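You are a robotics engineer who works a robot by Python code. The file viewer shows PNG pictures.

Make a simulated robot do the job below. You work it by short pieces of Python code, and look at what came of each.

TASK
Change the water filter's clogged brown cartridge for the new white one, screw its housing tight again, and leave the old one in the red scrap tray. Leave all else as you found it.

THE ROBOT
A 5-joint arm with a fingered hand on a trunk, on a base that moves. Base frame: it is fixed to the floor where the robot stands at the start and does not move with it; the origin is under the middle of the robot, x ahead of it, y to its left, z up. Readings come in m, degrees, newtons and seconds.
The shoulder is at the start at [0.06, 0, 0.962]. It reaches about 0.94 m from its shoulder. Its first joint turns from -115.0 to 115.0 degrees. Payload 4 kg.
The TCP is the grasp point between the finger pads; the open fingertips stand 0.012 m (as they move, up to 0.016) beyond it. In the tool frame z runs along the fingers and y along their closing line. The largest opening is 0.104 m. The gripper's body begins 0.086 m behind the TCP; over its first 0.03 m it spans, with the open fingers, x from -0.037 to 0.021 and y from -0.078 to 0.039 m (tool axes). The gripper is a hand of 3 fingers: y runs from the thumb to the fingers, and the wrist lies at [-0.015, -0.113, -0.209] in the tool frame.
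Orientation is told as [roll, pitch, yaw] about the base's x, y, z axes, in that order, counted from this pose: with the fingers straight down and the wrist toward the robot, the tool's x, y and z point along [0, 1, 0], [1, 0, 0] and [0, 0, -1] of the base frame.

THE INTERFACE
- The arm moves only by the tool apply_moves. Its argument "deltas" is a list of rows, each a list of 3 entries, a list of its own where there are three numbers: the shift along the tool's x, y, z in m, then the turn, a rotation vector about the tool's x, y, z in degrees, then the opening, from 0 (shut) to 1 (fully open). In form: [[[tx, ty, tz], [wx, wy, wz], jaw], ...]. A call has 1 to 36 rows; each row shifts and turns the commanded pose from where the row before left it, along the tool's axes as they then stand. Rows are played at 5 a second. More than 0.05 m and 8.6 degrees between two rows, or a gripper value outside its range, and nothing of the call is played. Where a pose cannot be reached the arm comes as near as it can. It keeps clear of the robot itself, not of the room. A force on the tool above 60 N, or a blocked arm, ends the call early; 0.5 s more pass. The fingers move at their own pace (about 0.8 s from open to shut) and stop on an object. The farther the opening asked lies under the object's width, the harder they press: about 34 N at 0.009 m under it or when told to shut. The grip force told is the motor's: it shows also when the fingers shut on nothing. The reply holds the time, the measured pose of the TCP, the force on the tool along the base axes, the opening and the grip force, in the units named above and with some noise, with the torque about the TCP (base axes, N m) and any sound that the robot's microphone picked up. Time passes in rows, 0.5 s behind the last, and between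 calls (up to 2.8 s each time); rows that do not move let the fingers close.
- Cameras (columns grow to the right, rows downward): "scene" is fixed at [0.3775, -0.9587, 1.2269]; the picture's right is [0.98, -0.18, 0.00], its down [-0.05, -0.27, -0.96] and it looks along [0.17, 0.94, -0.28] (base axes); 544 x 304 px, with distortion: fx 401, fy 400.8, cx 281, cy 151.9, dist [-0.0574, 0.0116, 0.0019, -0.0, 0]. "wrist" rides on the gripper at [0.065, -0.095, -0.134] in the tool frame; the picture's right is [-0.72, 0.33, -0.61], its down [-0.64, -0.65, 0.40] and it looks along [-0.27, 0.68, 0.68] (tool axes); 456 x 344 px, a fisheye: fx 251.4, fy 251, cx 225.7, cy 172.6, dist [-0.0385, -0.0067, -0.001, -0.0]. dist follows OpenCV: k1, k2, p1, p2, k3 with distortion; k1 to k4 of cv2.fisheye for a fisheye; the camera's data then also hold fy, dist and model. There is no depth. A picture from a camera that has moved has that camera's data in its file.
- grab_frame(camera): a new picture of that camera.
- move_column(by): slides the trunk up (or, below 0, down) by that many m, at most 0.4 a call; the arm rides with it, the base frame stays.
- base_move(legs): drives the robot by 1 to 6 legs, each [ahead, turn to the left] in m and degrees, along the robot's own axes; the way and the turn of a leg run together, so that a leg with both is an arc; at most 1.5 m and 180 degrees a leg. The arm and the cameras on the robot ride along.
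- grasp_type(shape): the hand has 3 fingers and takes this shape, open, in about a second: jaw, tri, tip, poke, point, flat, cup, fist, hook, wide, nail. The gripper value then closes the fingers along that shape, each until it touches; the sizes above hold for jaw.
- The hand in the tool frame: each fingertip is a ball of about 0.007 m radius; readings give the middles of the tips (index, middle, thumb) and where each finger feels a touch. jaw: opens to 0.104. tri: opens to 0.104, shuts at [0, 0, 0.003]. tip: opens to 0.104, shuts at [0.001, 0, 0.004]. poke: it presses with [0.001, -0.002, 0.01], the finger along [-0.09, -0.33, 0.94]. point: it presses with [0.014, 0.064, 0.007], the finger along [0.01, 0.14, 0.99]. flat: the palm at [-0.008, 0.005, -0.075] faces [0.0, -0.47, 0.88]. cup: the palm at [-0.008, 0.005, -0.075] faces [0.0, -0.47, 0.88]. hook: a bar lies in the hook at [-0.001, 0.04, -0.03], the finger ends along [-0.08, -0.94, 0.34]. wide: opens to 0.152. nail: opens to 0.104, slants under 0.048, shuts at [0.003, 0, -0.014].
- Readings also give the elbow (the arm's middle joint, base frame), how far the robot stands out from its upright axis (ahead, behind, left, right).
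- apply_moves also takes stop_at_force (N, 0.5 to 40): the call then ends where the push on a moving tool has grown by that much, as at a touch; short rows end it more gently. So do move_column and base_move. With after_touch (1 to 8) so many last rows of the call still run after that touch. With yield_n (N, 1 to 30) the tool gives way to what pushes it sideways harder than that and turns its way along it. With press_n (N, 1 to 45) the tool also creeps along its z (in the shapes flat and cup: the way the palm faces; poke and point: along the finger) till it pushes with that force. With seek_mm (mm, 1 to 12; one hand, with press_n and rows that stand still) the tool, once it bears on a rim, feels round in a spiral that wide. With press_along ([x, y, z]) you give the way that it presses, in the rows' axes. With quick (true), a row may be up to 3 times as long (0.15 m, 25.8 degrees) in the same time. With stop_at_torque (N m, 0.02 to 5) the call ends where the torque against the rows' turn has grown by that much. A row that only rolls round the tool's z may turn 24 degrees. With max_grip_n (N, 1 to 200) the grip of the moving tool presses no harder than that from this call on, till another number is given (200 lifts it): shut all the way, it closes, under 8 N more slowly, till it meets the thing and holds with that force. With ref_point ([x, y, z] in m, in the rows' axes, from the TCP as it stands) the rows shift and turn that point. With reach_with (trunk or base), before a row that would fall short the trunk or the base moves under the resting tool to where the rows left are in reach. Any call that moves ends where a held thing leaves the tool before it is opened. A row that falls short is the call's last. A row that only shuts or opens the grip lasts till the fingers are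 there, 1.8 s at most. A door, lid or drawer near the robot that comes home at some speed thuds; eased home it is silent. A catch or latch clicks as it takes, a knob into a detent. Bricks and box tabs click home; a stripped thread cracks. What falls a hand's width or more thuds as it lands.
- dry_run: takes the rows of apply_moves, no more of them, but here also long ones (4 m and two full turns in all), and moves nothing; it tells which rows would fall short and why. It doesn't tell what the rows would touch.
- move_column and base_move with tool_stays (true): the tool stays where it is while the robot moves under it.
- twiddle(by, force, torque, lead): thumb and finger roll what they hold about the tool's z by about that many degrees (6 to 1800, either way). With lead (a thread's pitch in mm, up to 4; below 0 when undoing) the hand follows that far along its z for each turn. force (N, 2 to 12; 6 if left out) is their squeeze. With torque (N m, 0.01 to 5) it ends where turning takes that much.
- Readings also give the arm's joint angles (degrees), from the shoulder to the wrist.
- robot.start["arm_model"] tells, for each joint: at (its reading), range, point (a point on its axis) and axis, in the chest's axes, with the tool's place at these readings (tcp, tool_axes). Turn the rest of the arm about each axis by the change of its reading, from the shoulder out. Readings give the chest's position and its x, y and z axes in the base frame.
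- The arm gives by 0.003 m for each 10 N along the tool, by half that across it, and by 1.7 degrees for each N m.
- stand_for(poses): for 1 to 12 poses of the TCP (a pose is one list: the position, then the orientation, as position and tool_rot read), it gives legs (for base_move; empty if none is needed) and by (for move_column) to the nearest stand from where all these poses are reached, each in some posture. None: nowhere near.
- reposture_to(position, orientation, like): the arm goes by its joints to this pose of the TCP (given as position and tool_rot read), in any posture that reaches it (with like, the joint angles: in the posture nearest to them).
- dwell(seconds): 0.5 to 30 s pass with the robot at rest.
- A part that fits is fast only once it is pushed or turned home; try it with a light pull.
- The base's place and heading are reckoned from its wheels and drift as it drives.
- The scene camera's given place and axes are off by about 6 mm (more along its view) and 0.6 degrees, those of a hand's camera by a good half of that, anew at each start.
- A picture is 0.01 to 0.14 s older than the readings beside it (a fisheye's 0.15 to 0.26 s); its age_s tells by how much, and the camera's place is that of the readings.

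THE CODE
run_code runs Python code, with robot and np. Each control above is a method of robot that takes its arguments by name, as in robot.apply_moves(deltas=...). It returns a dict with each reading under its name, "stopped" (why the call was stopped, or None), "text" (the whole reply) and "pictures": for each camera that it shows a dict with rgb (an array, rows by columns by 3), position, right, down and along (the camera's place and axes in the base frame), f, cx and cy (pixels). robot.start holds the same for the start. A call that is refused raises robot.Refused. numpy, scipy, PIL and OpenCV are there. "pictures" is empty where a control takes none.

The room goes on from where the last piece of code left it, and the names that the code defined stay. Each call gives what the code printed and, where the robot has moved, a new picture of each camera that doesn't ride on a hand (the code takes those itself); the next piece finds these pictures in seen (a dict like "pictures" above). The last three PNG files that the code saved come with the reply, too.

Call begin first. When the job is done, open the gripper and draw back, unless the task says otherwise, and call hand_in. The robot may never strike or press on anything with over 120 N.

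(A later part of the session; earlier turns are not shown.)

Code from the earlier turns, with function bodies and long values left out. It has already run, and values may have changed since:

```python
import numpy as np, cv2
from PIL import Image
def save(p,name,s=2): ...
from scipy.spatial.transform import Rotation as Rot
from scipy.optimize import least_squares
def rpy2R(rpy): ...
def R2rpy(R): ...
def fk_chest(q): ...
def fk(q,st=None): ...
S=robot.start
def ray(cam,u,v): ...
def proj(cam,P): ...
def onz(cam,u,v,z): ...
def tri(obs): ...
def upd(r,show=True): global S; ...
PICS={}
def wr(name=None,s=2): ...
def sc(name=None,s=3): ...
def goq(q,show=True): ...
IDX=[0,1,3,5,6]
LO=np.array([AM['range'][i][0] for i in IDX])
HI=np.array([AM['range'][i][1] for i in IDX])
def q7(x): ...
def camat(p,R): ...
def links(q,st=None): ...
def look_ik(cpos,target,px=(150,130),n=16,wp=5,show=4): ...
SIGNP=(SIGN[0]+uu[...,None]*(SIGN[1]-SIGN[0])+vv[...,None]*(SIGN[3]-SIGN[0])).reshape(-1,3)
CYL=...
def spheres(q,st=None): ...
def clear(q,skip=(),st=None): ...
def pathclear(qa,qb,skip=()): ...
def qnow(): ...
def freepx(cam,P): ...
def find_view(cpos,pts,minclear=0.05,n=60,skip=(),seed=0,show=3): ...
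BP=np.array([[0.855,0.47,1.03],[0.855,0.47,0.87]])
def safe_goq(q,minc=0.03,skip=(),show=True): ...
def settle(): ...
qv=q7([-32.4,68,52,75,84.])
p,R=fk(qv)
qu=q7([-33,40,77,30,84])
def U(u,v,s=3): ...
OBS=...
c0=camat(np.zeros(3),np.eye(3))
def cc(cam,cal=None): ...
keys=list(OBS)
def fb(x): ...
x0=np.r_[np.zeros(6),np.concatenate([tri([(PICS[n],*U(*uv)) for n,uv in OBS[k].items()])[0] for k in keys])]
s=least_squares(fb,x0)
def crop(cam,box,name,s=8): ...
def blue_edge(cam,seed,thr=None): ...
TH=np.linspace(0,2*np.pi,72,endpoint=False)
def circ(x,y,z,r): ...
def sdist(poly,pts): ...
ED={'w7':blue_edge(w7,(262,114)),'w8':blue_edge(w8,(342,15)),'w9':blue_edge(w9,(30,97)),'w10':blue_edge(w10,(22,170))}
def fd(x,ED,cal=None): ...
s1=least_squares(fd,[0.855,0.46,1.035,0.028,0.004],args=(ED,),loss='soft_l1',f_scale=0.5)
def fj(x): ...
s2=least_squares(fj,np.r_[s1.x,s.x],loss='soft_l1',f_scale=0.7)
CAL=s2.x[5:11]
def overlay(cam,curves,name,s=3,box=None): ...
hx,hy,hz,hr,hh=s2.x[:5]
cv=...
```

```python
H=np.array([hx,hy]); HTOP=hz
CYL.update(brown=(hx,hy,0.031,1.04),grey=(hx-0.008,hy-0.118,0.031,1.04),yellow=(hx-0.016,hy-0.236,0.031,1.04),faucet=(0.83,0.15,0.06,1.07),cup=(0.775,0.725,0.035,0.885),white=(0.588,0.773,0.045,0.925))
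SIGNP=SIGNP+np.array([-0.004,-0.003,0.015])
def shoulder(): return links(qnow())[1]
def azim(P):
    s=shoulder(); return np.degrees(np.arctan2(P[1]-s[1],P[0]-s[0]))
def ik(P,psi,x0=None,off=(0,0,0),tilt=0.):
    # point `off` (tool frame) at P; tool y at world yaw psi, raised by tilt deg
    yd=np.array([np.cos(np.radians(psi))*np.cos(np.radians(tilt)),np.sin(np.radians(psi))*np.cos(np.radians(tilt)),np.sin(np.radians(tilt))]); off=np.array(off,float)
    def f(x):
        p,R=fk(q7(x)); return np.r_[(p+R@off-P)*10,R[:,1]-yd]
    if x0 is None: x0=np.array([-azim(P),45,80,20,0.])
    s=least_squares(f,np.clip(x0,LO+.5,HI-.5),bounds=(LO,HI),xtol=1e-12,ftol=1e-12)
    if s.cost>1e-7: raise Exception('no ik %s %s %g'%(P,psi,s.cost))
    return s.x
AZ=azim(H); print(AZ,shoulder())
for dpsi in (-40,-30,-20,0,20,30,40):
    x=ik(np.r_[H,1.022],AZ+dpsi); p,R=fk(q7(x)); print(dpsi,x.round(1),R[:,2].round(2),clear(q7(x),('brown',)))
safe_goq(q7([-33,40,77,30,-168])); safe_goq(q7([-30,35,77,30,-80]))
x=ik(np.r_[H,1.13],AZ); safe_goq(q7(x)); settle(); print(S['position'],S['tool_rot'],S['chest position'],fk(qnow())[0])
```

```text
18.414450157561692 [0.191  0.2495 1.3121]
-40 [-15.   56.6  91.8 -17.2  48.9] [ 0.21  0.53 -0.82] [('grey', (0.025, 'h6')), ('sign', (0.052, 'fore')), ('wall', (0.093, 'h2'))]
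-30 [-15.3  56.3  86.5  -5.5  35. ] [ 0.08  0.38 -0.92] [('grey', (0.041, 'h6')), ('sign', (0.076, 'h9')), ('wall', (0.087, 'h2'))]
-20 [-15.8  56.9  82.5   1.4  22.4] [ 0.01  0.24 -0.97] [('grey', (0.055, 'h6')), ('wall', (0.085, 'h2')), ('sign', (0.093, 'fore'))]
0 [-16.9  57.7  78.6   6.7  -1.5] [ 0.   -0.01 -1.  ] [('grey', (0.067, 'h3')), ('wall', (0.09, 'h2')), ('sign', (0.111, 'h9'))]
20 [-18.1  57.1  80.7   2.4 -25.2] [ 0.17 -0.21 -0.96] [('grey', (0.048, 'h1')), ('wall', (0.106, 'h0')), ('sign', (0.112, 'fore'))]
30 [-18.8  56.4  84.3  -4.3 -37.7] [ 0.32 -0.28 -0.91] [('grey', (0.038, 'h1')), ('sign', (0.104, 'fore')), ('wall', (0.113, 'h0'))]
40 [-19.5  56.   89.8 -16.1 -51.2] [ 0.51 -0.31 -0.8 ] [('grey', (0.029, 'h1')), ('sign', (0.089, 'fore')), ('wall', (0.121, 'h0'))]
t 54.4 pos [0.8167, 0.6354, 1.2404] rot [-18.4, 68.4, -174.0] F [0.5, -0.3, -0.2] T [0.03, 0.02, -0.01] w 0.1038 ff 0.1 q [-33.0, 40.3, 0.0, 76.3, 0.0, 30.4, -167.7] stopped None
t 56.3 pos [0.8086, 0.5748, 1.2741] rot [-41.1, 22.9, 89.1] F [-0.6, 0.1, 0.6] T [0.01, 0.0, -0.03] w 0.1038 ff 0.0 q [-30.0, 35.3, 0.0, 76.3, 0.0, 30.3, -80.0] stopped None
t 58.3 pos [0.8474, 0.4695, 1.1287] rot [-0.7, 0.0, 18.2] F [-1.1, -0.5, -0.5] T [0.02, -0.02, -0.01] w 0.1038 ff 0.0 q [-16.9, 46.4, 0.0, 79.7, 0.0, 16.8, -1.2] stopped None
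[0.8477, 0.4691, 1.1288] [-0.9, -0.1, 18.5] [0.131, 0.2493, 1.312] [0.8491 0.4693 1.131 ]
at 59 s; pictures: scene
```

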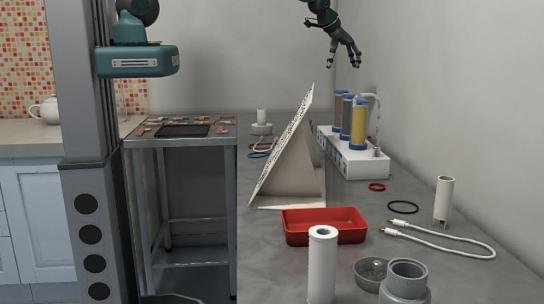

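```python
CMD=fk(q7(x)); XC=x.copy(); JAW=1.0
def meas(): return np.array(S['position']),rpy2R(S['tool_rot'])
def rows_for(poses,jaws,start):
    p0,R0_=start; rows=[]
    for (p,R),j in zip(poses,jaws):
        rows.append([(R0_.T@(p-p0)).tolist(),Rot.from_matrix(R0_.T@R).as_rotvec(degrees=True).tolist(),float(j)]); p0,R0_=p,R
    return rows
def state():
    p,R=meas(); y=R[:,1]
    return 'P %s psi %.1f tilt %.1f | F %s T %s w %.4f ff %.1f'%(p.round(4),np.degrees(np.arctan2(y[1],y[0])),np.degrees(np.arcsin(y[2])),S['force'],S['torque'],S['width'],S['finger_force'])
def extra(r):
    known=('t:','position:','tool_rot:','force:','torque:','width:','finger_force:','shape:','fingertips:','joint angles:','elbow:','trunk travel','robot x','stands out','chest ')
    return [l for l in r['text'].split('\n') if l and not l.startswith(known)]
GOAL=dict(P=np.r_[H,1.13],psi=AZ,tilt=0.)
def mv(P=None,psi=None,jaw=None,tilt=None,step=0.02,astep=5,hold=0,n=None,quiet=False,**kw):
    global CMD,XC,JAW,S
    P0,psi0,t0=GOAL['P'],GOAL['psi'],GOAL['tilt']
    P=P0 if P is None else np.array(P,float); psi=psi0 if psi is None else psi; tilt=t0 if tilt is None else tilt
    jaw=JAW if jaw is None else jaw
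    n=n or int(max(1,np.ceil(np.linalg.norm(P-P0)/step-1e-6),np.ceil(abs(psi-psi0)/astep-1e-6),np.ceil(abs(tilt-t0)/astep-1e-6)))
    xs=[]; x=XC
    for a in np.linspace(0,1,n+1)[1:]:
        x=ik(P0+(P-P0)*a,psi0+(psi-psi0)*a,x,tilt=t0+(tilt-t0)*a); xs.append(x)
    poses=[fk(q7(x)) for x in xs]; poses+= [poses[-1]]*hold
    r=robot.apply_moves(deltas=rows_for(poses,[jaw]*len(poses),CMD),**kw); S=r; JAW=jaw
    if r['stopped']:
        resync()
    else:
        CMD=poses[-1]; XC=xs[-1]; GOAL.update(P=P,psi=psi,tilt=tilt)
    if not quiet or r['stopped']: print(state(),'| err',((meas()[0]-P)*1000).round(1),r['stopped'] or '',*extra(r))
    return r
def resync():
    global CMD,XC
    p,R=meas(); CMD=(p,R); XC=qnow()[IDX]; y=R[:,1]
    GOAL.update(P=p,psi=np.degrees(np.arctan2(y[1],y[0])),tilt=np.degrees(np.arcsin(y[2])))
for d in (0,-12,-25,0,12,25,0,-25,25,0):
    mv(psi=AZ+d)
print(S['text'])
```

```text
P [0.8477 0.4691 1.1289] psi 18.5 tilt 0.1 | F [-0.2, 0.1, 0.7] T [0.01, -0.01, -0.02] w 0.1038 ff 0.0 | err [-0.2  0.9 -1.1]  joints allow a turn about the tool's z of: [0.0, 0.0]
P [0.8467 0.4684 1.1298] psi 6.3 tilt -0.1 | F [0.0, -0.3, -0.1] T [0.03, 0.0, 0.02] w 0.1038 ff 0.2 | err [-1.2  0.2 -0.2]  joints allow a turn about the tool's z of: [0.0, 0.0]
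P [0.848  0.4691 1.1302] psi -6.7 tilt -0.1 | F [0.9, -1.4, 0.7] T [-0.01, 0.02, 0.0] w 0.1038 ff 0.0 | err [0.1 0.9 0.2]  joints allow a turn about the tool's z of: [0.0, 0.0]
P [0.8477 0.4689 1.1303] psi 18.5 tilt -0.1 | F [0.2, -0.1, -0.3] T [0.03, -0.03, 0.0] w 0.1038 ff 0.1 | err [-0.2  0.7  0.3]  joints allow a turn about the tool's z of: [0.0, 0.0]
P [0.848  0.4695 1.1302] psi 30.3 tilt 0.1 | F [-0.1, -0.4, 0.0] T [-0.03, -0.01, 0.02] w 0.1038 ff 0.1 | err [0.1 1.3 0.2]  joints allow a turn about the tool's z of: [0.0, 0.0]
P [0.8475 0.469  1.13  ] psi 43.4 tilt -0.0 | F [0.7, 0.8, 0.9] T [0.01, -0.02, -0.01] w 0.1038 ff 0.0 | err [-0.4  0.8  0. ]  joints allow a turn about the tool's z of: [0.0, 0.0]
P [0.849  0.4691 1.1297] psi 18.5 tilt 0.1 | F [-0.8, -0.1, -0.2] T [-0.02, 0.0, -0.03] w 0.1038 ff 0.0 | err [ 1.1  0.9 -0.3]  joints allow a turn about the tool's z of: [0.0, 0.0]
P [0.8474 0.4691 1.1299] psi -6.6 tilt 0.2 | F [-0.4, -0.2, 0.6] T [-0.03, -0.01, -0.02] w 0.1038 ff 0.0 | err [-0.5  0.9 -0.1]  joints allow a turn about the tool's z of: [0.0, 0.0]
P [0.8484 0.4685 1.1295] psi 43.6 tilt -0.2 | F [1.2, -0.3, 0.3] T [0.02, -0.01, -0.02] w 0.1038 ff 0.0 | err [ 0.5  0.3 -0.5]  joints allow a turn about the tool's z of: [0.0, 0.0]
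P [0.8477 0.4681 1.1303] psi 18.2 tilt 0.0 | F [-0.4, 0.4, -0.3] T [-0.01, -0.04, 0.01] w 0.1038 ff 0.0 | err [-0.2 -0.1  0.3]  joints allow a turn about the tool's z of: [0.0, 0.0]
t: 71.4
position: [0.8477, 0.4681, 1.1303]
tool_rot: [-0.7, 0.0, 18.2]
force: [-0.4, 0.4, -0.3]
torque: [-0.01, -0.04, 0.01]
width: 0.1038
finger_force: 0.0
shape: jaw
fingertips: [[0.0058, 0.0579, 0.0027], [-0.012, 0.0588, 0.0042], [0.0, -0.0583, 0.0022]]
joint angles: [-16.9, 46.6, 0.0, 79.3, 0.0, 17.1, -1.2]
elbow: [0.4511, 0.3297, 1.5181]
joints allow a turn about the tool's z of: [0.0, 0.0]
trunk travel left (down, up): [-0.824, 0.166]
robot x, y, heading: [0.1333, 0.2478, 0.2]
stands out: [0.799, 0.286, 0.326, 0.326]
chest position: [0.1311, 0.2492, 1.312]
chest axes: [[1.0, 0.0067, -0.0002], [-0.0067, 1.0, -0.0001], [0.0002, 0.0001, 1.0]]
at 71 s; pictures: scene
```

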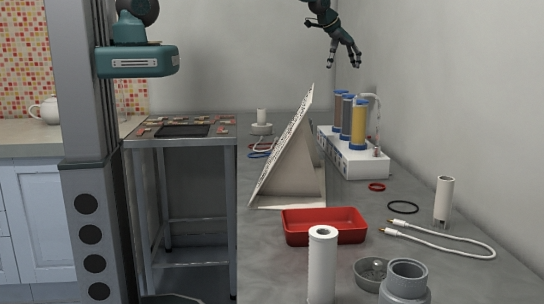

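```python
def extra(r):
    known=('t:','position:','tool_rot:','force:','torque:','width:','finger_force:','shape:','fingertips:','joint angles:','elbow:','trunk travel','robot x','stands out','chest ','joints allow')
    return [l for l in r['text'].split('\n') if l and not l.startswith(known)]
for sh in ('tri','tip','jaw'):
    upd(robot.grasp_type(shape=sh),False); JAW=1.0
    for j in (0.75,0.54,0.40):
        mv(jaw=j,hold=2,quiet=True); print(sh,j,S['width'],S['fingertips'])
        if j==0.54: wr('f_'+sh,2)
    mv(jaw=1,quiet=True)
print(state())
```

```text
tri 0.75 0.0806 [[0.0088, 0.0455, 0.0039], [-0.0093, 0.0459, 0.0037], [0.0001, -0.0466, 0.0031]]
tri 0.54 0.0564 [[0.0091, 0.0353, 0.0043], [-0.0089, 0.035, 0.0044], [-0.0007, -0.0357, 0.0031]]
tri 0.4 0.0397 [[0.0089, 0.0281, 0.0037], [-0.0096, 0.0277, 0.0039], [-0.0003, -0.0284, 0.003]]
tip 0.75 0.0759 [[-0.0001, 0.0447, 0.0038], [-0.0085, -0.0035, -0.047], [-0.0002, -0.0453, 0.0032]]
tip 0.54 0.0555 [[-0.0001, 0.0349, 0.0036], [-0.0085, -0.0035, -0.047], [-0.0005, -0.0366, 0.0034]]
tip 0.4 0.0423 [[-0.0004, 0.0277, 0.0045], [-0.0085, -0.0035, -0.047], [0.0, -0.0291, 0.0022]]
jaw 0.75 0.0766 [[0.0054, 0.046, 0.0035], [-0.0105, 0.0456, 0.0041], [0.0001, -0.0465, 0.0029]]
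jaw 0.54 0.0553 [[0.0056, 0.0347, 0.0039], [-0.0105, 0.035, 0.0038], [-0.0001, -0.0364, 0.0021]]
jaw 0.4 0.0387 [[0.0061, 0.0267, 0.0041], [-0.0112, 0.0276, 0.0049], [-0.0017, -0.0297, 0.0033]]
P [0.8476 0.468  1.1304] psi 18.3 tilt 0.0 | F [0.1, 0.2, 0.0] T [0.03, 0.03, -0.04] w 0.0982 ff 0.0
at 99 s; pictures: scene, f_tri.png, f_tip.png, f_jaw.png
```

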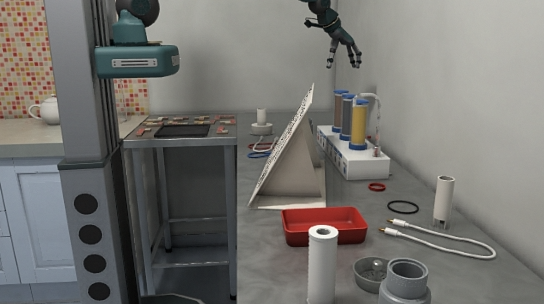

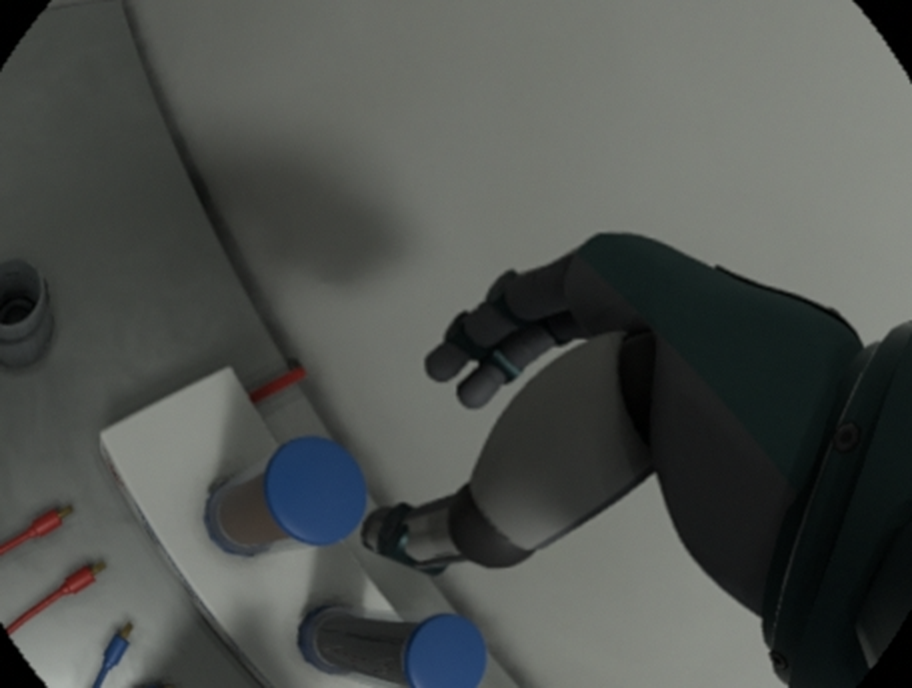

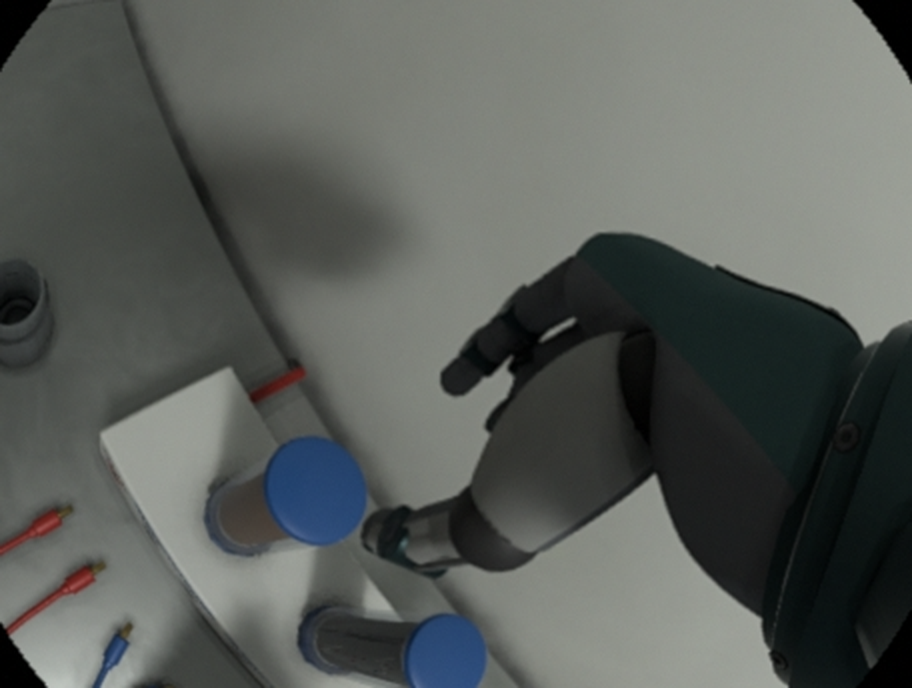

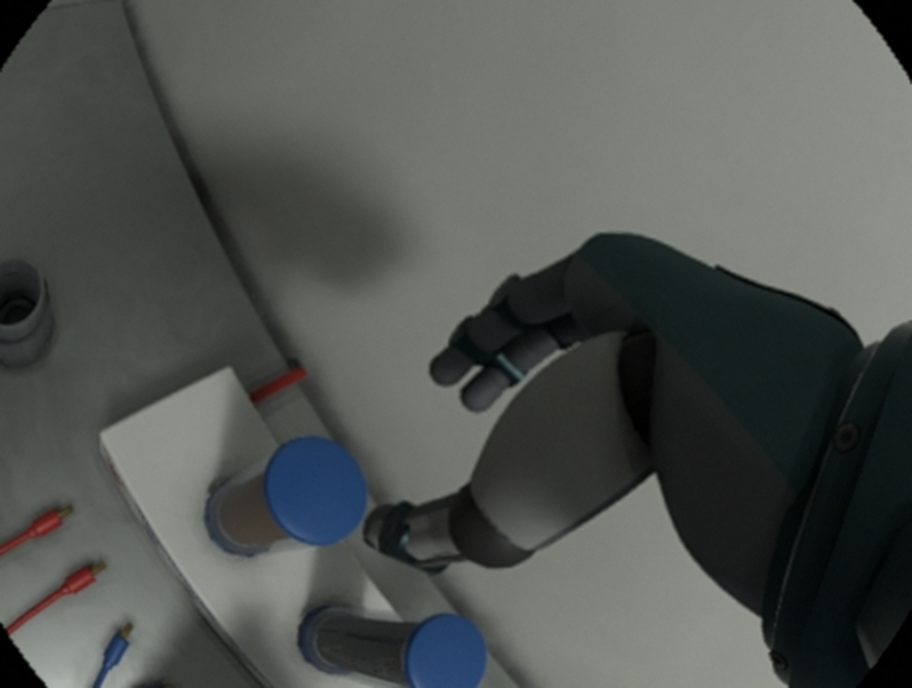

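```python
ED['f_tri']=blue_edge(PICS['f_tri'],(158,245))
s3=least_squares(fj,s2.x,loss='soft_l1',f_scale=0.7); print(s3.x[:5],s3.x[5:8],np.degrees(s3.x[8:11]),np.std(fd(s3.x[:5],ED,s3.x[5:11])))
CAL=s3.x[5:11]; H=s3.x[:2].copy(); HTOP=s3.x[2]
OFF=np.array([0,0,0.0037])
def tipP(): p,R=meas(); return p+R@OFF
def mv(P=None,psi=None,jaw=None,tilt=None,step=0.02,astep=5,hold=0,n=None,quiet=False,**kw):
    global CMD,XC,JAW,S
    P0,psi0,t0=GOAL['P'],GOAL['psi'],GOAL['tilt']
    P=P0 if P is None else np.array(P,float); psi=psi0 if psi is None else psi; tilt=t0 if tilt is None else tilt
    jaw=JAW if jaw is None else jaw
    n=n or int(max(1,np.ceil(np.linalg.norm(P-P0)/step-1e-6),np.ceil(abs(psi-psi0)/astep-1e-6),np.ceil(abs(tilt-t0)/astep-1e-6)))
    xs=[]; x=XC
    for a in np.linspace(0,1,n+1)[1:]:
        x=ik(P0+(P-P0)*a,psi0+(psi-psi0)*a,x,off=OFF,tilt=t0+(tilt-t0)*a); xs.append(x)
    poses=[fk(q7(x)) for x in xs]; poses+= [poses[-1]]*hold
    r=robot.apply_moves(deltas=rows_for(poses,[jaw]*len(poses),CMD),**kw); S=r; JAW=jaw
    if r['stopped']: resync()
    else:
        CMD=poses[-1]; XC=xs[-1]; GOAL.update(P=P,psi=psi,tilt=tilt)
    if not quiet or r['stopped']: print(state(),'| err',((tipP()-P)*1000).round(1),r['stopped'] or '',*extra(r))
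    return r
def state():
    p,R=meas(); y=R[:,1]
    return 'P %s psi %.1f tilt %.1f | F %s T %s w %.4f ff %.1f'%(tipP().round(4),np.degrees(np.arctan2(y[1],y[0])),np.degrees(np.arcsin(y[2])),S['force'],S['torque'],S['width'],S['finger_force'])
def resync():
    global CMD,XC
    p,R=meas(); CMD=(p,R); XC=qnow()[IDX]; y=R[:,1]
    GOAL.update(P=p+R@OFF,psi=np.degrees(np.arctan2(y[1],y[0])),tilt=np.degrees(np.arcsin(y[2])))
upd(robot.grasp_type(shape='tri'),False); JAW=1.0
mv(np.r_[H,1.06],jaw=0.85,hold=2); wr('a1',2)
mv(np.r_[H,1.022],step=0.005,stop_at_force=5); mv(hold=2); wr('a2',2)
```

```text
[0.8471 0.4691 1.0378 0.0279 0.003 ] [ 0.0021  0.0002 -0.0006] [ 0.2578 -0.0869 -0.059 ] 0.5060626645314179
P [0.848  0.4697 1.0601] psi 18.4 tilt 0.0 | F [-0.7, -0.5, -0.9] T [-0.01, 0.0, 0.03] w 0.0889 ff 0.1 | err [0.9 0.6 0.1]  mean force: [-0.07, 0.13, -0.1]
P [0.8473 0.4684 1.0227] psi 18.3 tilt 0.0 | F [-0.9, 0.3, 0.2] T [-0.01, 0.03, 0.0] w 0.0881 ff 0.0 | err [ 0.2 -0.7  0.7] 
P [0.8471 0.4686 1.0231] psi 18.4 tilt 0.0 | F [1.2, 0.0, 0.4] T [0.01, -0.01, -0.03] w 0.0881 ff 0.1 | err [ 0.  -0.5  1.1]  mean force: [0.06, 0.02, 0.3]
at 107 s; pictures: scene, a1.png, a2.png
```

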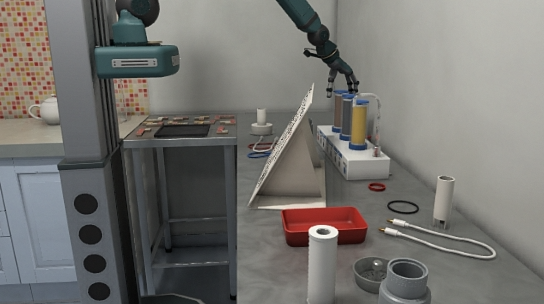

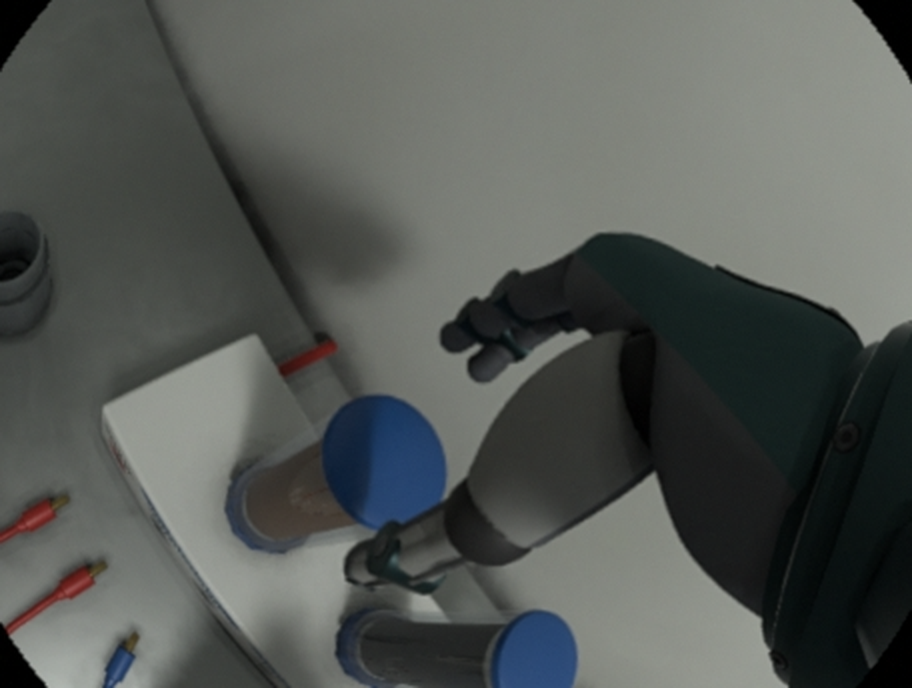

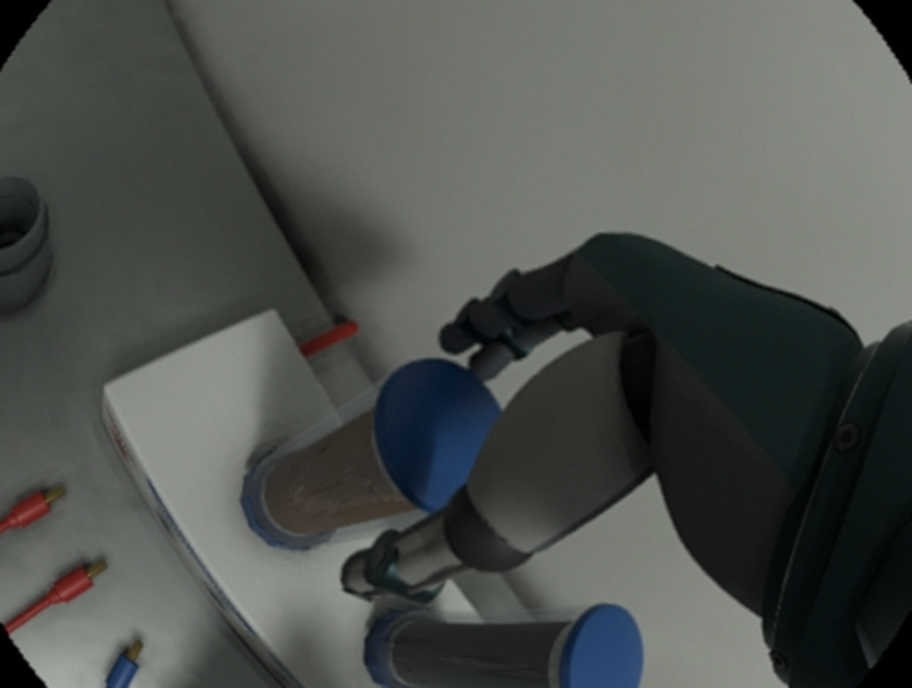

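```python
mv(jaw=0.62,hold=1)
mv(jaw=0.0,hold=5,max_grip_n=10); print(S['fingertips']); print(S['text'])
wr('a3',3)
```

```text
P [0.8472 0.4686 1.023 ] psi 18.4 tilt 0.0 | F [-0.2, -1.0, -0.4] T [0.01, -0.01, 0.0] w 0.0653 ff 0.0 | err [ 0.1 -0.5  1. ] 
P [0.8473 0.4685 1.0226] psi 18.4 tilt 0.0 | F [-0.1, -0.8, -0.4] T [-0.01, 0.02, -0.01] w 0.0501 ff 10.0 | err [ 0.2 -0.6  0.6]  mean force: [0.33, 0.07, -0.04] touch: [[0.0079, 0.0267, 0.0041], [-0.0067, 0.0271, 0.0036], [0.0005, -0.0281, 0.0033]]
[[0.0094, 0.0321, 0.0049], [-0.0088, 0.0313, 0.0037], [0.0, -0.0337, 0.0026]]
t: 109.8
position: [0.8473, 0.4685, 1.0263]
tool_rot: [-0.8, 0.0, 18.4]
force: [-0.1, -0.8, -0.4]
mean force: [0.33, 0.07, -0.04]
torque: [-0.01, 0.02, -0.01]
width: 0.0501
finger_force: 10.0
shape: tri
fingertips: [[0.0094, 0.0321, 0.0049], [-0.0088, 0.0313, 0.0037], [0.0, -0.0337, 0.0026]]
touch: [[0.0079, 0.0267, 0.0041], [-0.0067, 0.0271, 0.0036], [0.0005, -0.0281, 0.0033]]
joint angles: [-17.0, 57.3, 0.0, 78.5, 0.0, 7.2, -1.3]
elbow: [0.4798, 0.3392, 1.4639]
joints allow a turn about the tool's z of: [0.0, 0.0]
trunk travel left (down, up): [-0.824, 0.166]
robot x, y, heading: [0.1333, 0.2478, 0.2]
stands out: [0.787, 0.286, 0.326, 0.326]
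chest position: [0.1312, 0.2493, 1.312]
chest axes: [[1.0, 0.0067, -0.0002], [-0.0067, 1.0, -0.0002], [0.0002, 0.0002, 1.0]]
at 110 s; pictures: scene, a3.png
```

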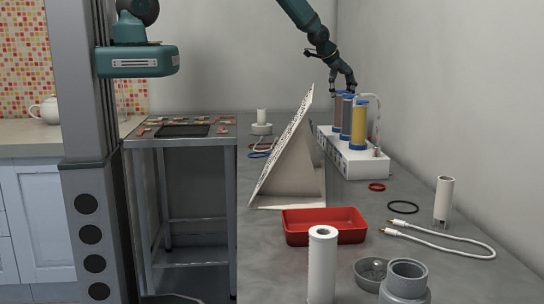

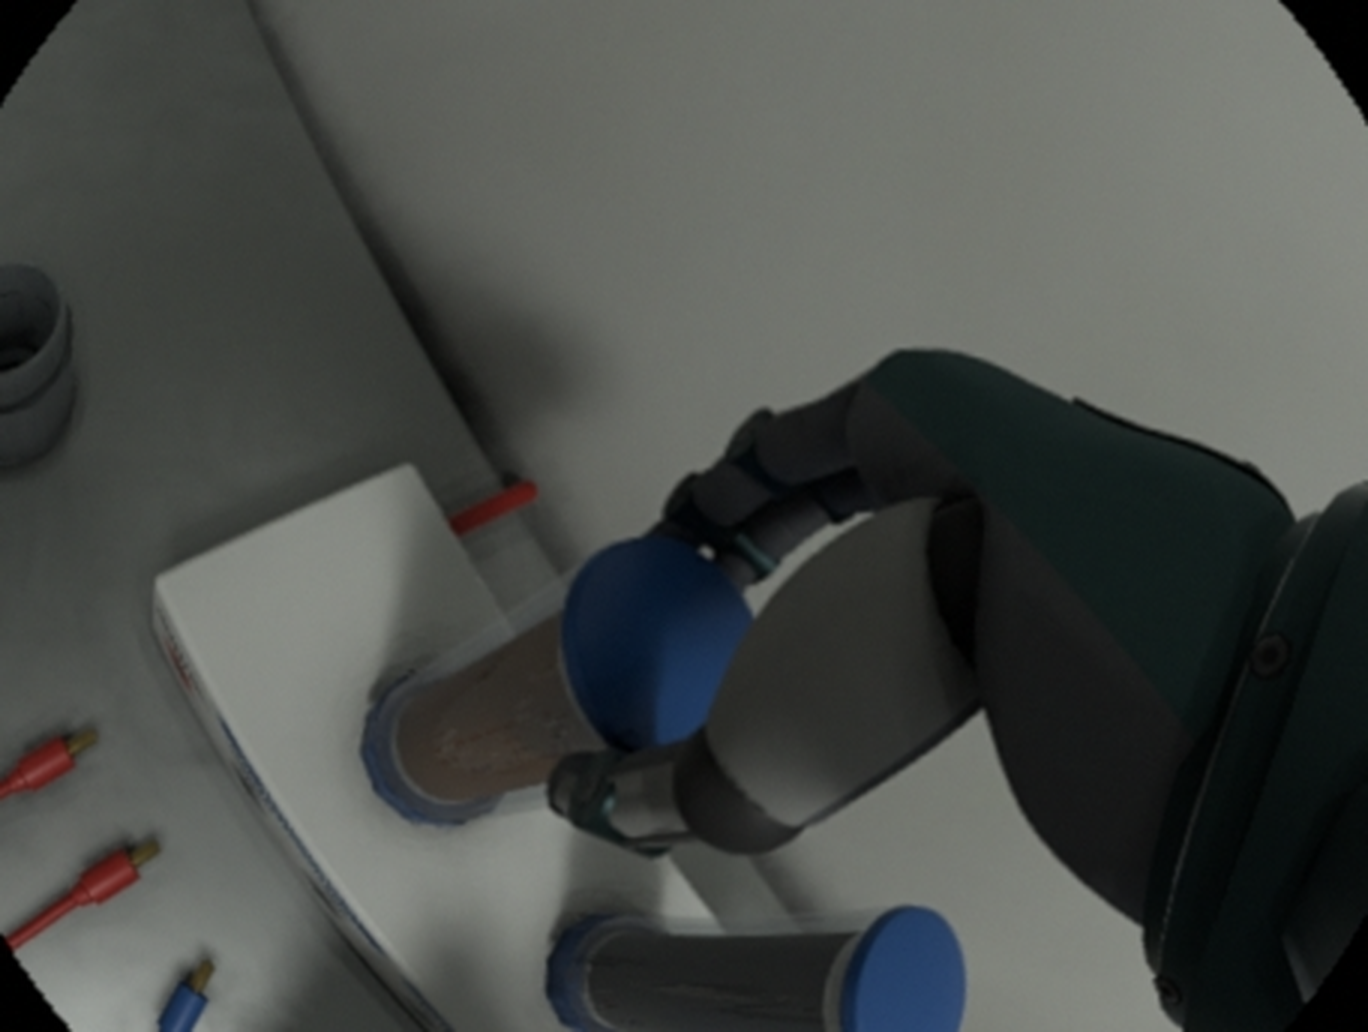

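```python
mv(jaw=0.0,hold=3,max_grip_n=30)
LOG=[]
for d in (2,4,6,8,10,13,16,20):
    mv(psi=AZ+d,hold=1)
    if abs(S['torque'][2])>1.6: break
wr('a4',3)
```

```text
P [0.8473 0.4685 1.0228] psi 18.4 tilt -0.1 | F [1.3, -0.4, 0.2] T [-0.01, 0.04, -0.01] w 0.0432 ff 30.4 | err [ 0.2 -0.5  0.8]  mean force: [0.33, 0.01, -0.24] touch: [[0.0083, 0.0269, 0.0041], [-0.0087, 0.0264, 0.0046], [-0.0003, -0.0278, 0.0026]]
P [0.8474 0.4681 1.0229] psi 20.5 tilt -0.2 | F [1.7, -0.9, 0.1] T [0.04, 0.06, -0.13] w 0.0432 ff 30.2 | err [ 0.3 -1.   0.9]  touch: [[0.0075, 0.0265, 0.0035], [-0.008, 0.026, 0.0039], [0.0018, -0.0286, 0.003]]
P [0.8476 0.4678 1.0229] psi 21.9 tilt -0.2 | F [1.2, -0.3, 0.4] T [0.02, 0.0, -0.2] w 0.0432 ff 29.9 | err [ 0.5 -1.3  0.9]  touch: [[0.0079, 0.0273, 0.0037], [-0.0083, 0.0262, 0.0043], [0.0024, -0.0278, 0.003]]
P [0.8469 0.4679 1.0217] psi 23.9 tilt 0.0 | F [2.1, -0.4, -0.5] T [0.0, 0.1, -0.33] w 0.0429 ff 29.8 | err [-0.2 -1.2 -0.3]  touch: [[0.0079, 0.0282, 0.0039], [-0.0081, 0.0258, 0.0043], [0.0027, -0.0275, 0.0032]]
P [0.8473 0.4676 1.0217] psi 25.9 tilt -0.1 | F [0.1, 1.7, -0.4] T [0.04, 0.06, -0.3] w 0.0429 ff 29.7 | err [ 0.2 -1.5 -0.3]  touch: [[0.008, 0.0283, 0.0036], [-0.0061, 0.0256, 0.004], [0.0028, -0.0283, 0.003]]
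P [0.8466 0.4711 1.0214] psi 28.0 tilt 0.1 | F [-0.1, -0.2, 0.4] T [0.14, -0.02, -0.3] w 0.0424 ff 30.6 | err [-0.5  2.  -0.6]  touch: [[0.0088, 0.0268, 0.0038], [-0.0062, 0.0265, 0.0036], [-0.0012, -0.0278, 0.003]]
P [0.8466 0.4698 1.0215] psi 31.1 tilt 0.2 | F [-1.1, -3.9, -0.1] T [0.23, -0.01, -0.21] w 0.0422 ff 29.6 | err [-0.5  0.7 -0.5]  touch: [[0.0093, 0.0261, 0.0036], [-0.0067, 0.026, 0.0042], [-0.0023, -0.0278, 0.0033]]
P [0.8467 0.4698 1.0215] psi 34.1 tilt 0.1 | F [0.0, -6.2, -0.1] T [0.23, 0.01, -0.18] w 0.0419 ff 30.0 | err [-0.4  0.7 -0.5]  touch: [[0.0088, 0.0262, 0.0041], [-0.0071, 0.0258, 0.0039], [-0.0022, -0.0287, 0.0023]]
P [0.8468 0.47   1.0215] psi 38.1 tilt 0.1 | F [0.6, -8.4, 0.1] T [0.25, 0.01, -0.14] w 0.0421 ff 29.9 | err [-0.3  1.  -0.5]  touch: [[0.0092, 0.026, 0.0043], [-0.0069, 0.0262, 0.0042], [-0.0019, -0.0286, 0.0033]]
at 116 s; pictures: scene, a4.png
```

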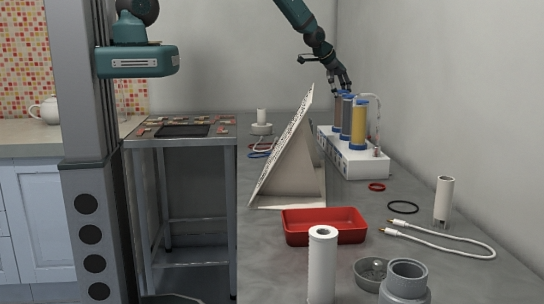

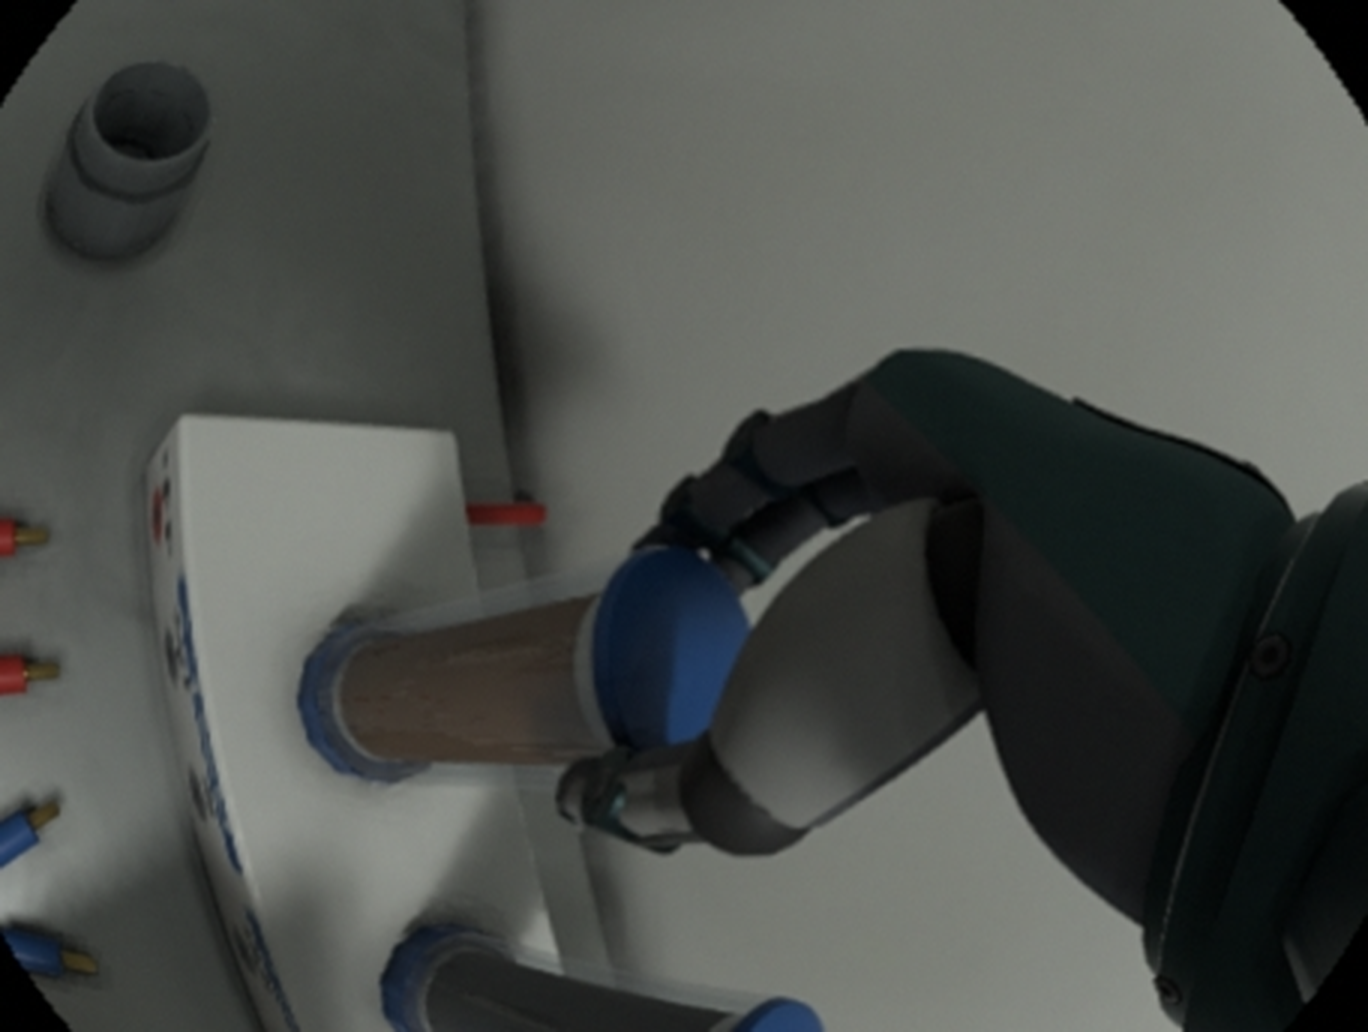

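```python
def extra(r):
    known=('t:','position:','tool_rot:','force:','torque:','width:','finger_force:','shape:','fingertips:','joint angles:','elbow:','trunk travel','robot x','stands out','chest ','joints allow','touch')
    return [l for l in r['text'].split('\n') if l and not l.startswith(known)]
def tcenter():
    T=S.get('touch')
    try:
        T=np.array(T,float); p,R=meas(); W=p+T@R.T
        s=least_squares(lambda c:np.hypot(*(W[:,:2]-c).T)-RAD,W[:,:2].mean(0)); return s.x.round(4),W[:,2].round(4)
    except Exception as e: return T
RAD=0.028
mv(jaw=0.72,hold=2)
mv(psi=AZ,hold=1); wr('a5',3)
mv(psi=AZ-20)
mv(jaw=0,hold=3,max_grip_n=20); print(tcenter())
for d in (-15,-10,-5,0,5,10,15,20):
    mv(psi=AZ+d,hold=1); print('   ',tcenter())
TURN=20+40
```

```text
P [0.8462 0.4684 1.0242] psi 38.2 tilt -0.1 | F [0.6, -0.1, 0.6] T [-0.02, -0.02, 0.02] w 0.0737 ff 0.1 | err [-0.9 -0.7  2.2]  mean force: [-0.22, 0.06, 0.0]
P [0.8465 0.47   1.0226] psi 18.3 tilt 0.1 | F [0.2, 0.5, -0.8] T [-0.01, 0.01, -0.04] w 0.0737 ff 0.1 | err [-0.6  0.9  0.6] 
P [0.8464 0.4685 1.0234] psi -1.6 tilt -0.1 | F [-0.2, -0.3, -0.6] T [0.0, 0.02, 0.03] w 0.0737 ff 0.0 | err [-0.7 -0.6  1.4] 
P [0.8459 0.4689 1.0231] psi -1.6 tilt -0.1 | F [-0.1, 0.3, 0.3] T [0.03, 0.02, 0.01] w 0.0472 ff 19.4 | err [-1.2 -0.2  1.1]  mean force: [0.08, 0.16, 0.01]
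(array([0.846, 0.469]), array([1.025 , 1.0214, 1.0247]))
P [0.8463 0.4684 1.0233] psi 3.3 tilt 0.0 | F [-0.9, -0.2, -0.4] T [0.05, -0.02, -0.1] w 0.0464 ff 20.7 | err [-0.8 -0.6  1.3] 
    (array([0.8461, 0.4691]), array([1.0237, 1.0218, 1.0237]))
P [0.8461 0.4684 1.0233] psi 8.4 tilt 0.2 | F [-1.1, -0.7, -0.8] T [0.09, 0.04, -0.04] w 0.0461 ff 20.0 | err [-1.1 -0.7  1.3] 
    (array([0.846 , 0.4685]), array([1.0237, 1.0227, 1.0225]))
P [0.8459 0.4692 1.0233] psi 13.4 tilt 0.1 | F [-1.1, -2.2, 0.7] T [0.09, 0.08, -0.05] w 0.0460 ff 19.3 | err [-1.2  0.1  1.3] 
    (array([0.846 , 0.4679]), array([1.0231, 1.0226, 1.0242]))
P [0.8457 0.4692 1.0234] psi 18.4 tilt -0.0 | F [-0.9, -2.2, -0.7] T [0.15, 0.02, -0.04] w 0.0459 ff 20.4 | err [-1.4  0.1  1.4] 
    (array([0.846 , 0.4687]), array([1.0228, 1.0228, 1.0244]))
P [0.8469 0.47   1.0237] psi 23.3 tilt 0.0 | F [-0.9, -3.4, 1.2] T [0.19, 0.02, -0.05] w 0.0461 ff 19.9 | err [-0.2  1.   1.7] 
    (array([0.8472, 0.4688]), array([1.0229, 1.024 , 1.0239]))
P [0.8469 0.4701 1.0236] psi 28.3 tilt 0.2 | F [-1.1, -3.8, 2.0] T [0.21, 0.04, -0.06] w 0.0461 ff 20.3 | err [-0.2  1.   1.6] 
    (array([0.8475, 0.4688]), array([1.0227, 1.0249, 1.0243]))
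P [0.8469 0.4702 1.0239] psi 33.3 tilt 0.1 | F [0.9, -6.0, 1.3] T [0.15, 0.04, -0.09] w 0.0458 ff 20.0 | err [-0.2  1.1  1.9] 
    (array([0.8473, 0.47  ]), array([1.0219, 1.025 , 1.0246]))
P [0.8457 0.4695 1.0246] psi 38.1 tilt 0.1 | F [1.1, -5.5, 1.3] T [0.11, 0.07, -0.04] w 0.0458 ff 20.2 | err [-1.4  0.5  2.6] 
    (array([0.8467, 0.4678]), array([1.0224, 1.0259, 1.0254]))
at 128 s; pictures: scene, a5.png
```

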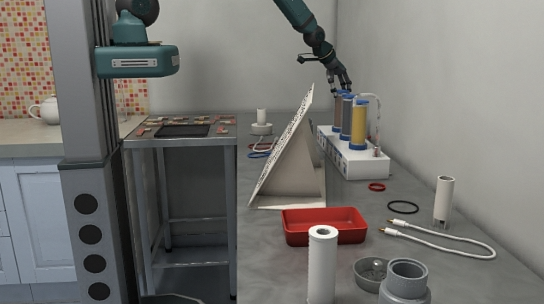

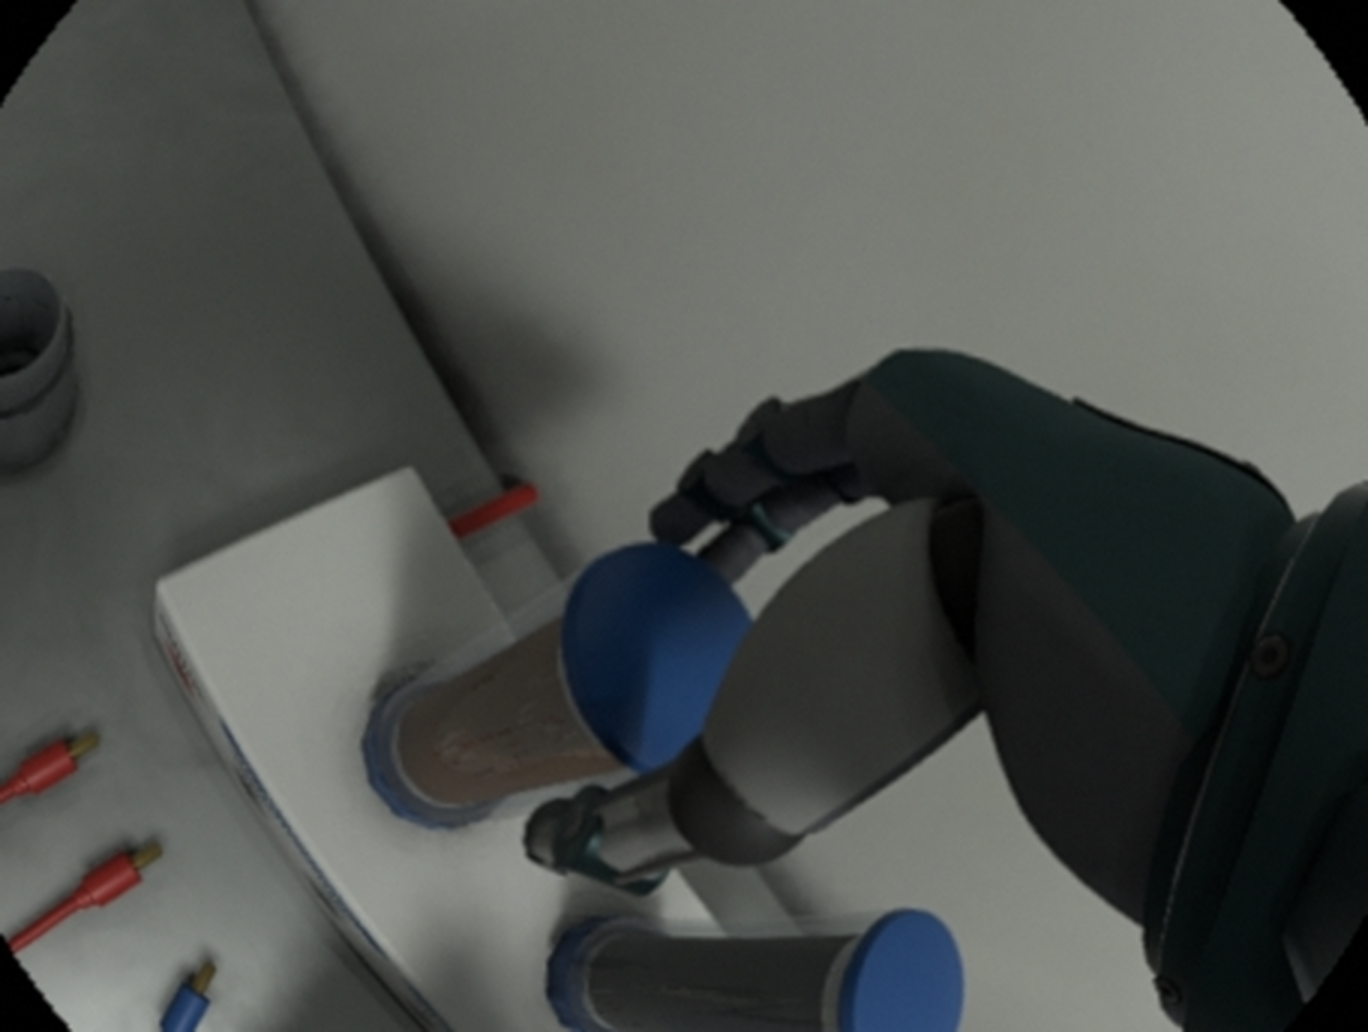

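```python
def avgP(n=4):
    global S
    ps_=[tipP()]
    for i in range(n):
        S=robot.dwell(seconds=0.5); ps_.append(tipP())
    return np.mean(ps_,0)
def trim(n=4,gain=1.0):
    global CMD
    e=avgP(n)-GOAL['P']; CMD=(CMD[0]+gain*e,CMD[1]); return (e*1000).round(1)
def topz(name=None):
    p=wr(name); PICS['_']=p
    uv=proj(cc(p),np.r_[H,HTOP])[0]; e=blue_edge(p,uv)
    m=sdist(proj(cc(p),circ(H[0],H[1],HTOP,0.028)),e)
    return p,e
ZG=1.022
def stroke(a0,a1,z,grip=15,pull=0.003):
    global TURN
    mv(jaw=0.72,hold=1,quiet=True)
    mv(np.r_[H,z],psi=AZ+a0,astep=7,quiet=True)
    mv(jaw=0,hold=2,max_grip_n=grip,quiet=True)
    mv(np.r_[H[0],H[1]-0.0007*np.sign(a1-a0),z+0.0005*np.sign(a1-a0)],psi=AZ+a1,astep=4,hold=2); TURN+=a1-a0
    if pull:
        mv(GOAL['P']+[0,0,pull],hold=3); f=S['mean force'][2]
        mv(GOAL['P']-[0,0,pull],quiet=True); print('TURN',TURN,'pull',f); return f
mv(jaw=0.72,hold=1,quiet=True); mv(psi=AZ,quiet=True); print(trim())
for i in range(4):
    f=stroke(-22,22,ZG)
    if f>-2.5: break
wr('a6',3)
```

```text
[-0.4  0.7  1.1]
P [0.8482 0.4694 1.0218] psi 40.3 tilt 0.3 | F [3.5, -0.8, 0.1] T [0.19, 0.05, -0.05] w 0.0467 ff 14.8 | err [ 1.1  1.  -0.7]  mean force: [3.29, -0.47, 0.02]
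P [0.8481 0.4694 1.0223] psi 40.3 tilt 0.2 | F [5.3, -1.7, -4.4] T [0.17, 0.05, 0.01] w 0.0463 ff 14.4 | err [ 1.   1.  -3.2]  mean force: [5.27, -1.66, -4.47]
TURN 104 pull -4.47
P [0.8483 0.4698 1.0218] psi 40.2 tilt 0.1 | F [4.8, -0.3, 0.5] T [0.21, 0.01, -0.03] w 0.0472 ff 15.3 | err [ 1.2  1.4 -0.7]  mean force: [4.19, -0.12, 0.17]
P [0.8484 0.4698 1.0223] psi 40.2 tilt 0.1 | F [3.9, -1.5, -4.2] T [0.19, 0.0, -0.02] w 0.0471 ff 14.8 | err [ 1.3  1.4 -3.2]  mean force: [3.85, -0.56, -4.11]
TURN 148 pull -4.11
P [0.8489 0.4683 1.0215] psi 40.5 tilt 0.2 | F [3.6, 2.2, 0.9] T [0.17, 0.01, -0.03] w 0.0472 ff 15.0 | err [ 1.8 -0.1 -1. ]  mean force: [2.76, 1.44, -0.17]
P [0.8487 0.4684 1.022 ] psi 40.5 tilt 0.1 | F [3.4, 2.4, -5.3] T [0.21, -0.01, -0.03] w 0.0469 ff 15.1 | err [ 1.6 -0.  -3.5]  mean force: [3.34, 2.07, -4.49]
TURN 192 pull -4.49
P [0.8483 0.4686 1.022 ] psi 40.3 tilt 0.3 | F [3.5, 1.0, -1.0] T [0.2, 0.02, -0.03] w 0.0470 ff 14.8 | err [ 1.2  0.2 -0.5]  mean force: [4.06, 0.88, -0.04]
P [0.8482 0.4686 1.0225] psi 40.4 tilt 0.0 | F [4.8, 0.2, -4.8] T [0.19, 0.02, 0.02] w 0.0470 ff 14.7 | err [ 1.1  0.2 -3. ]  mean force: [5.85, 0.35, -4.79]
TURN 236 pull -4.79
at 169 s; pictures: scene, a6.png
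```

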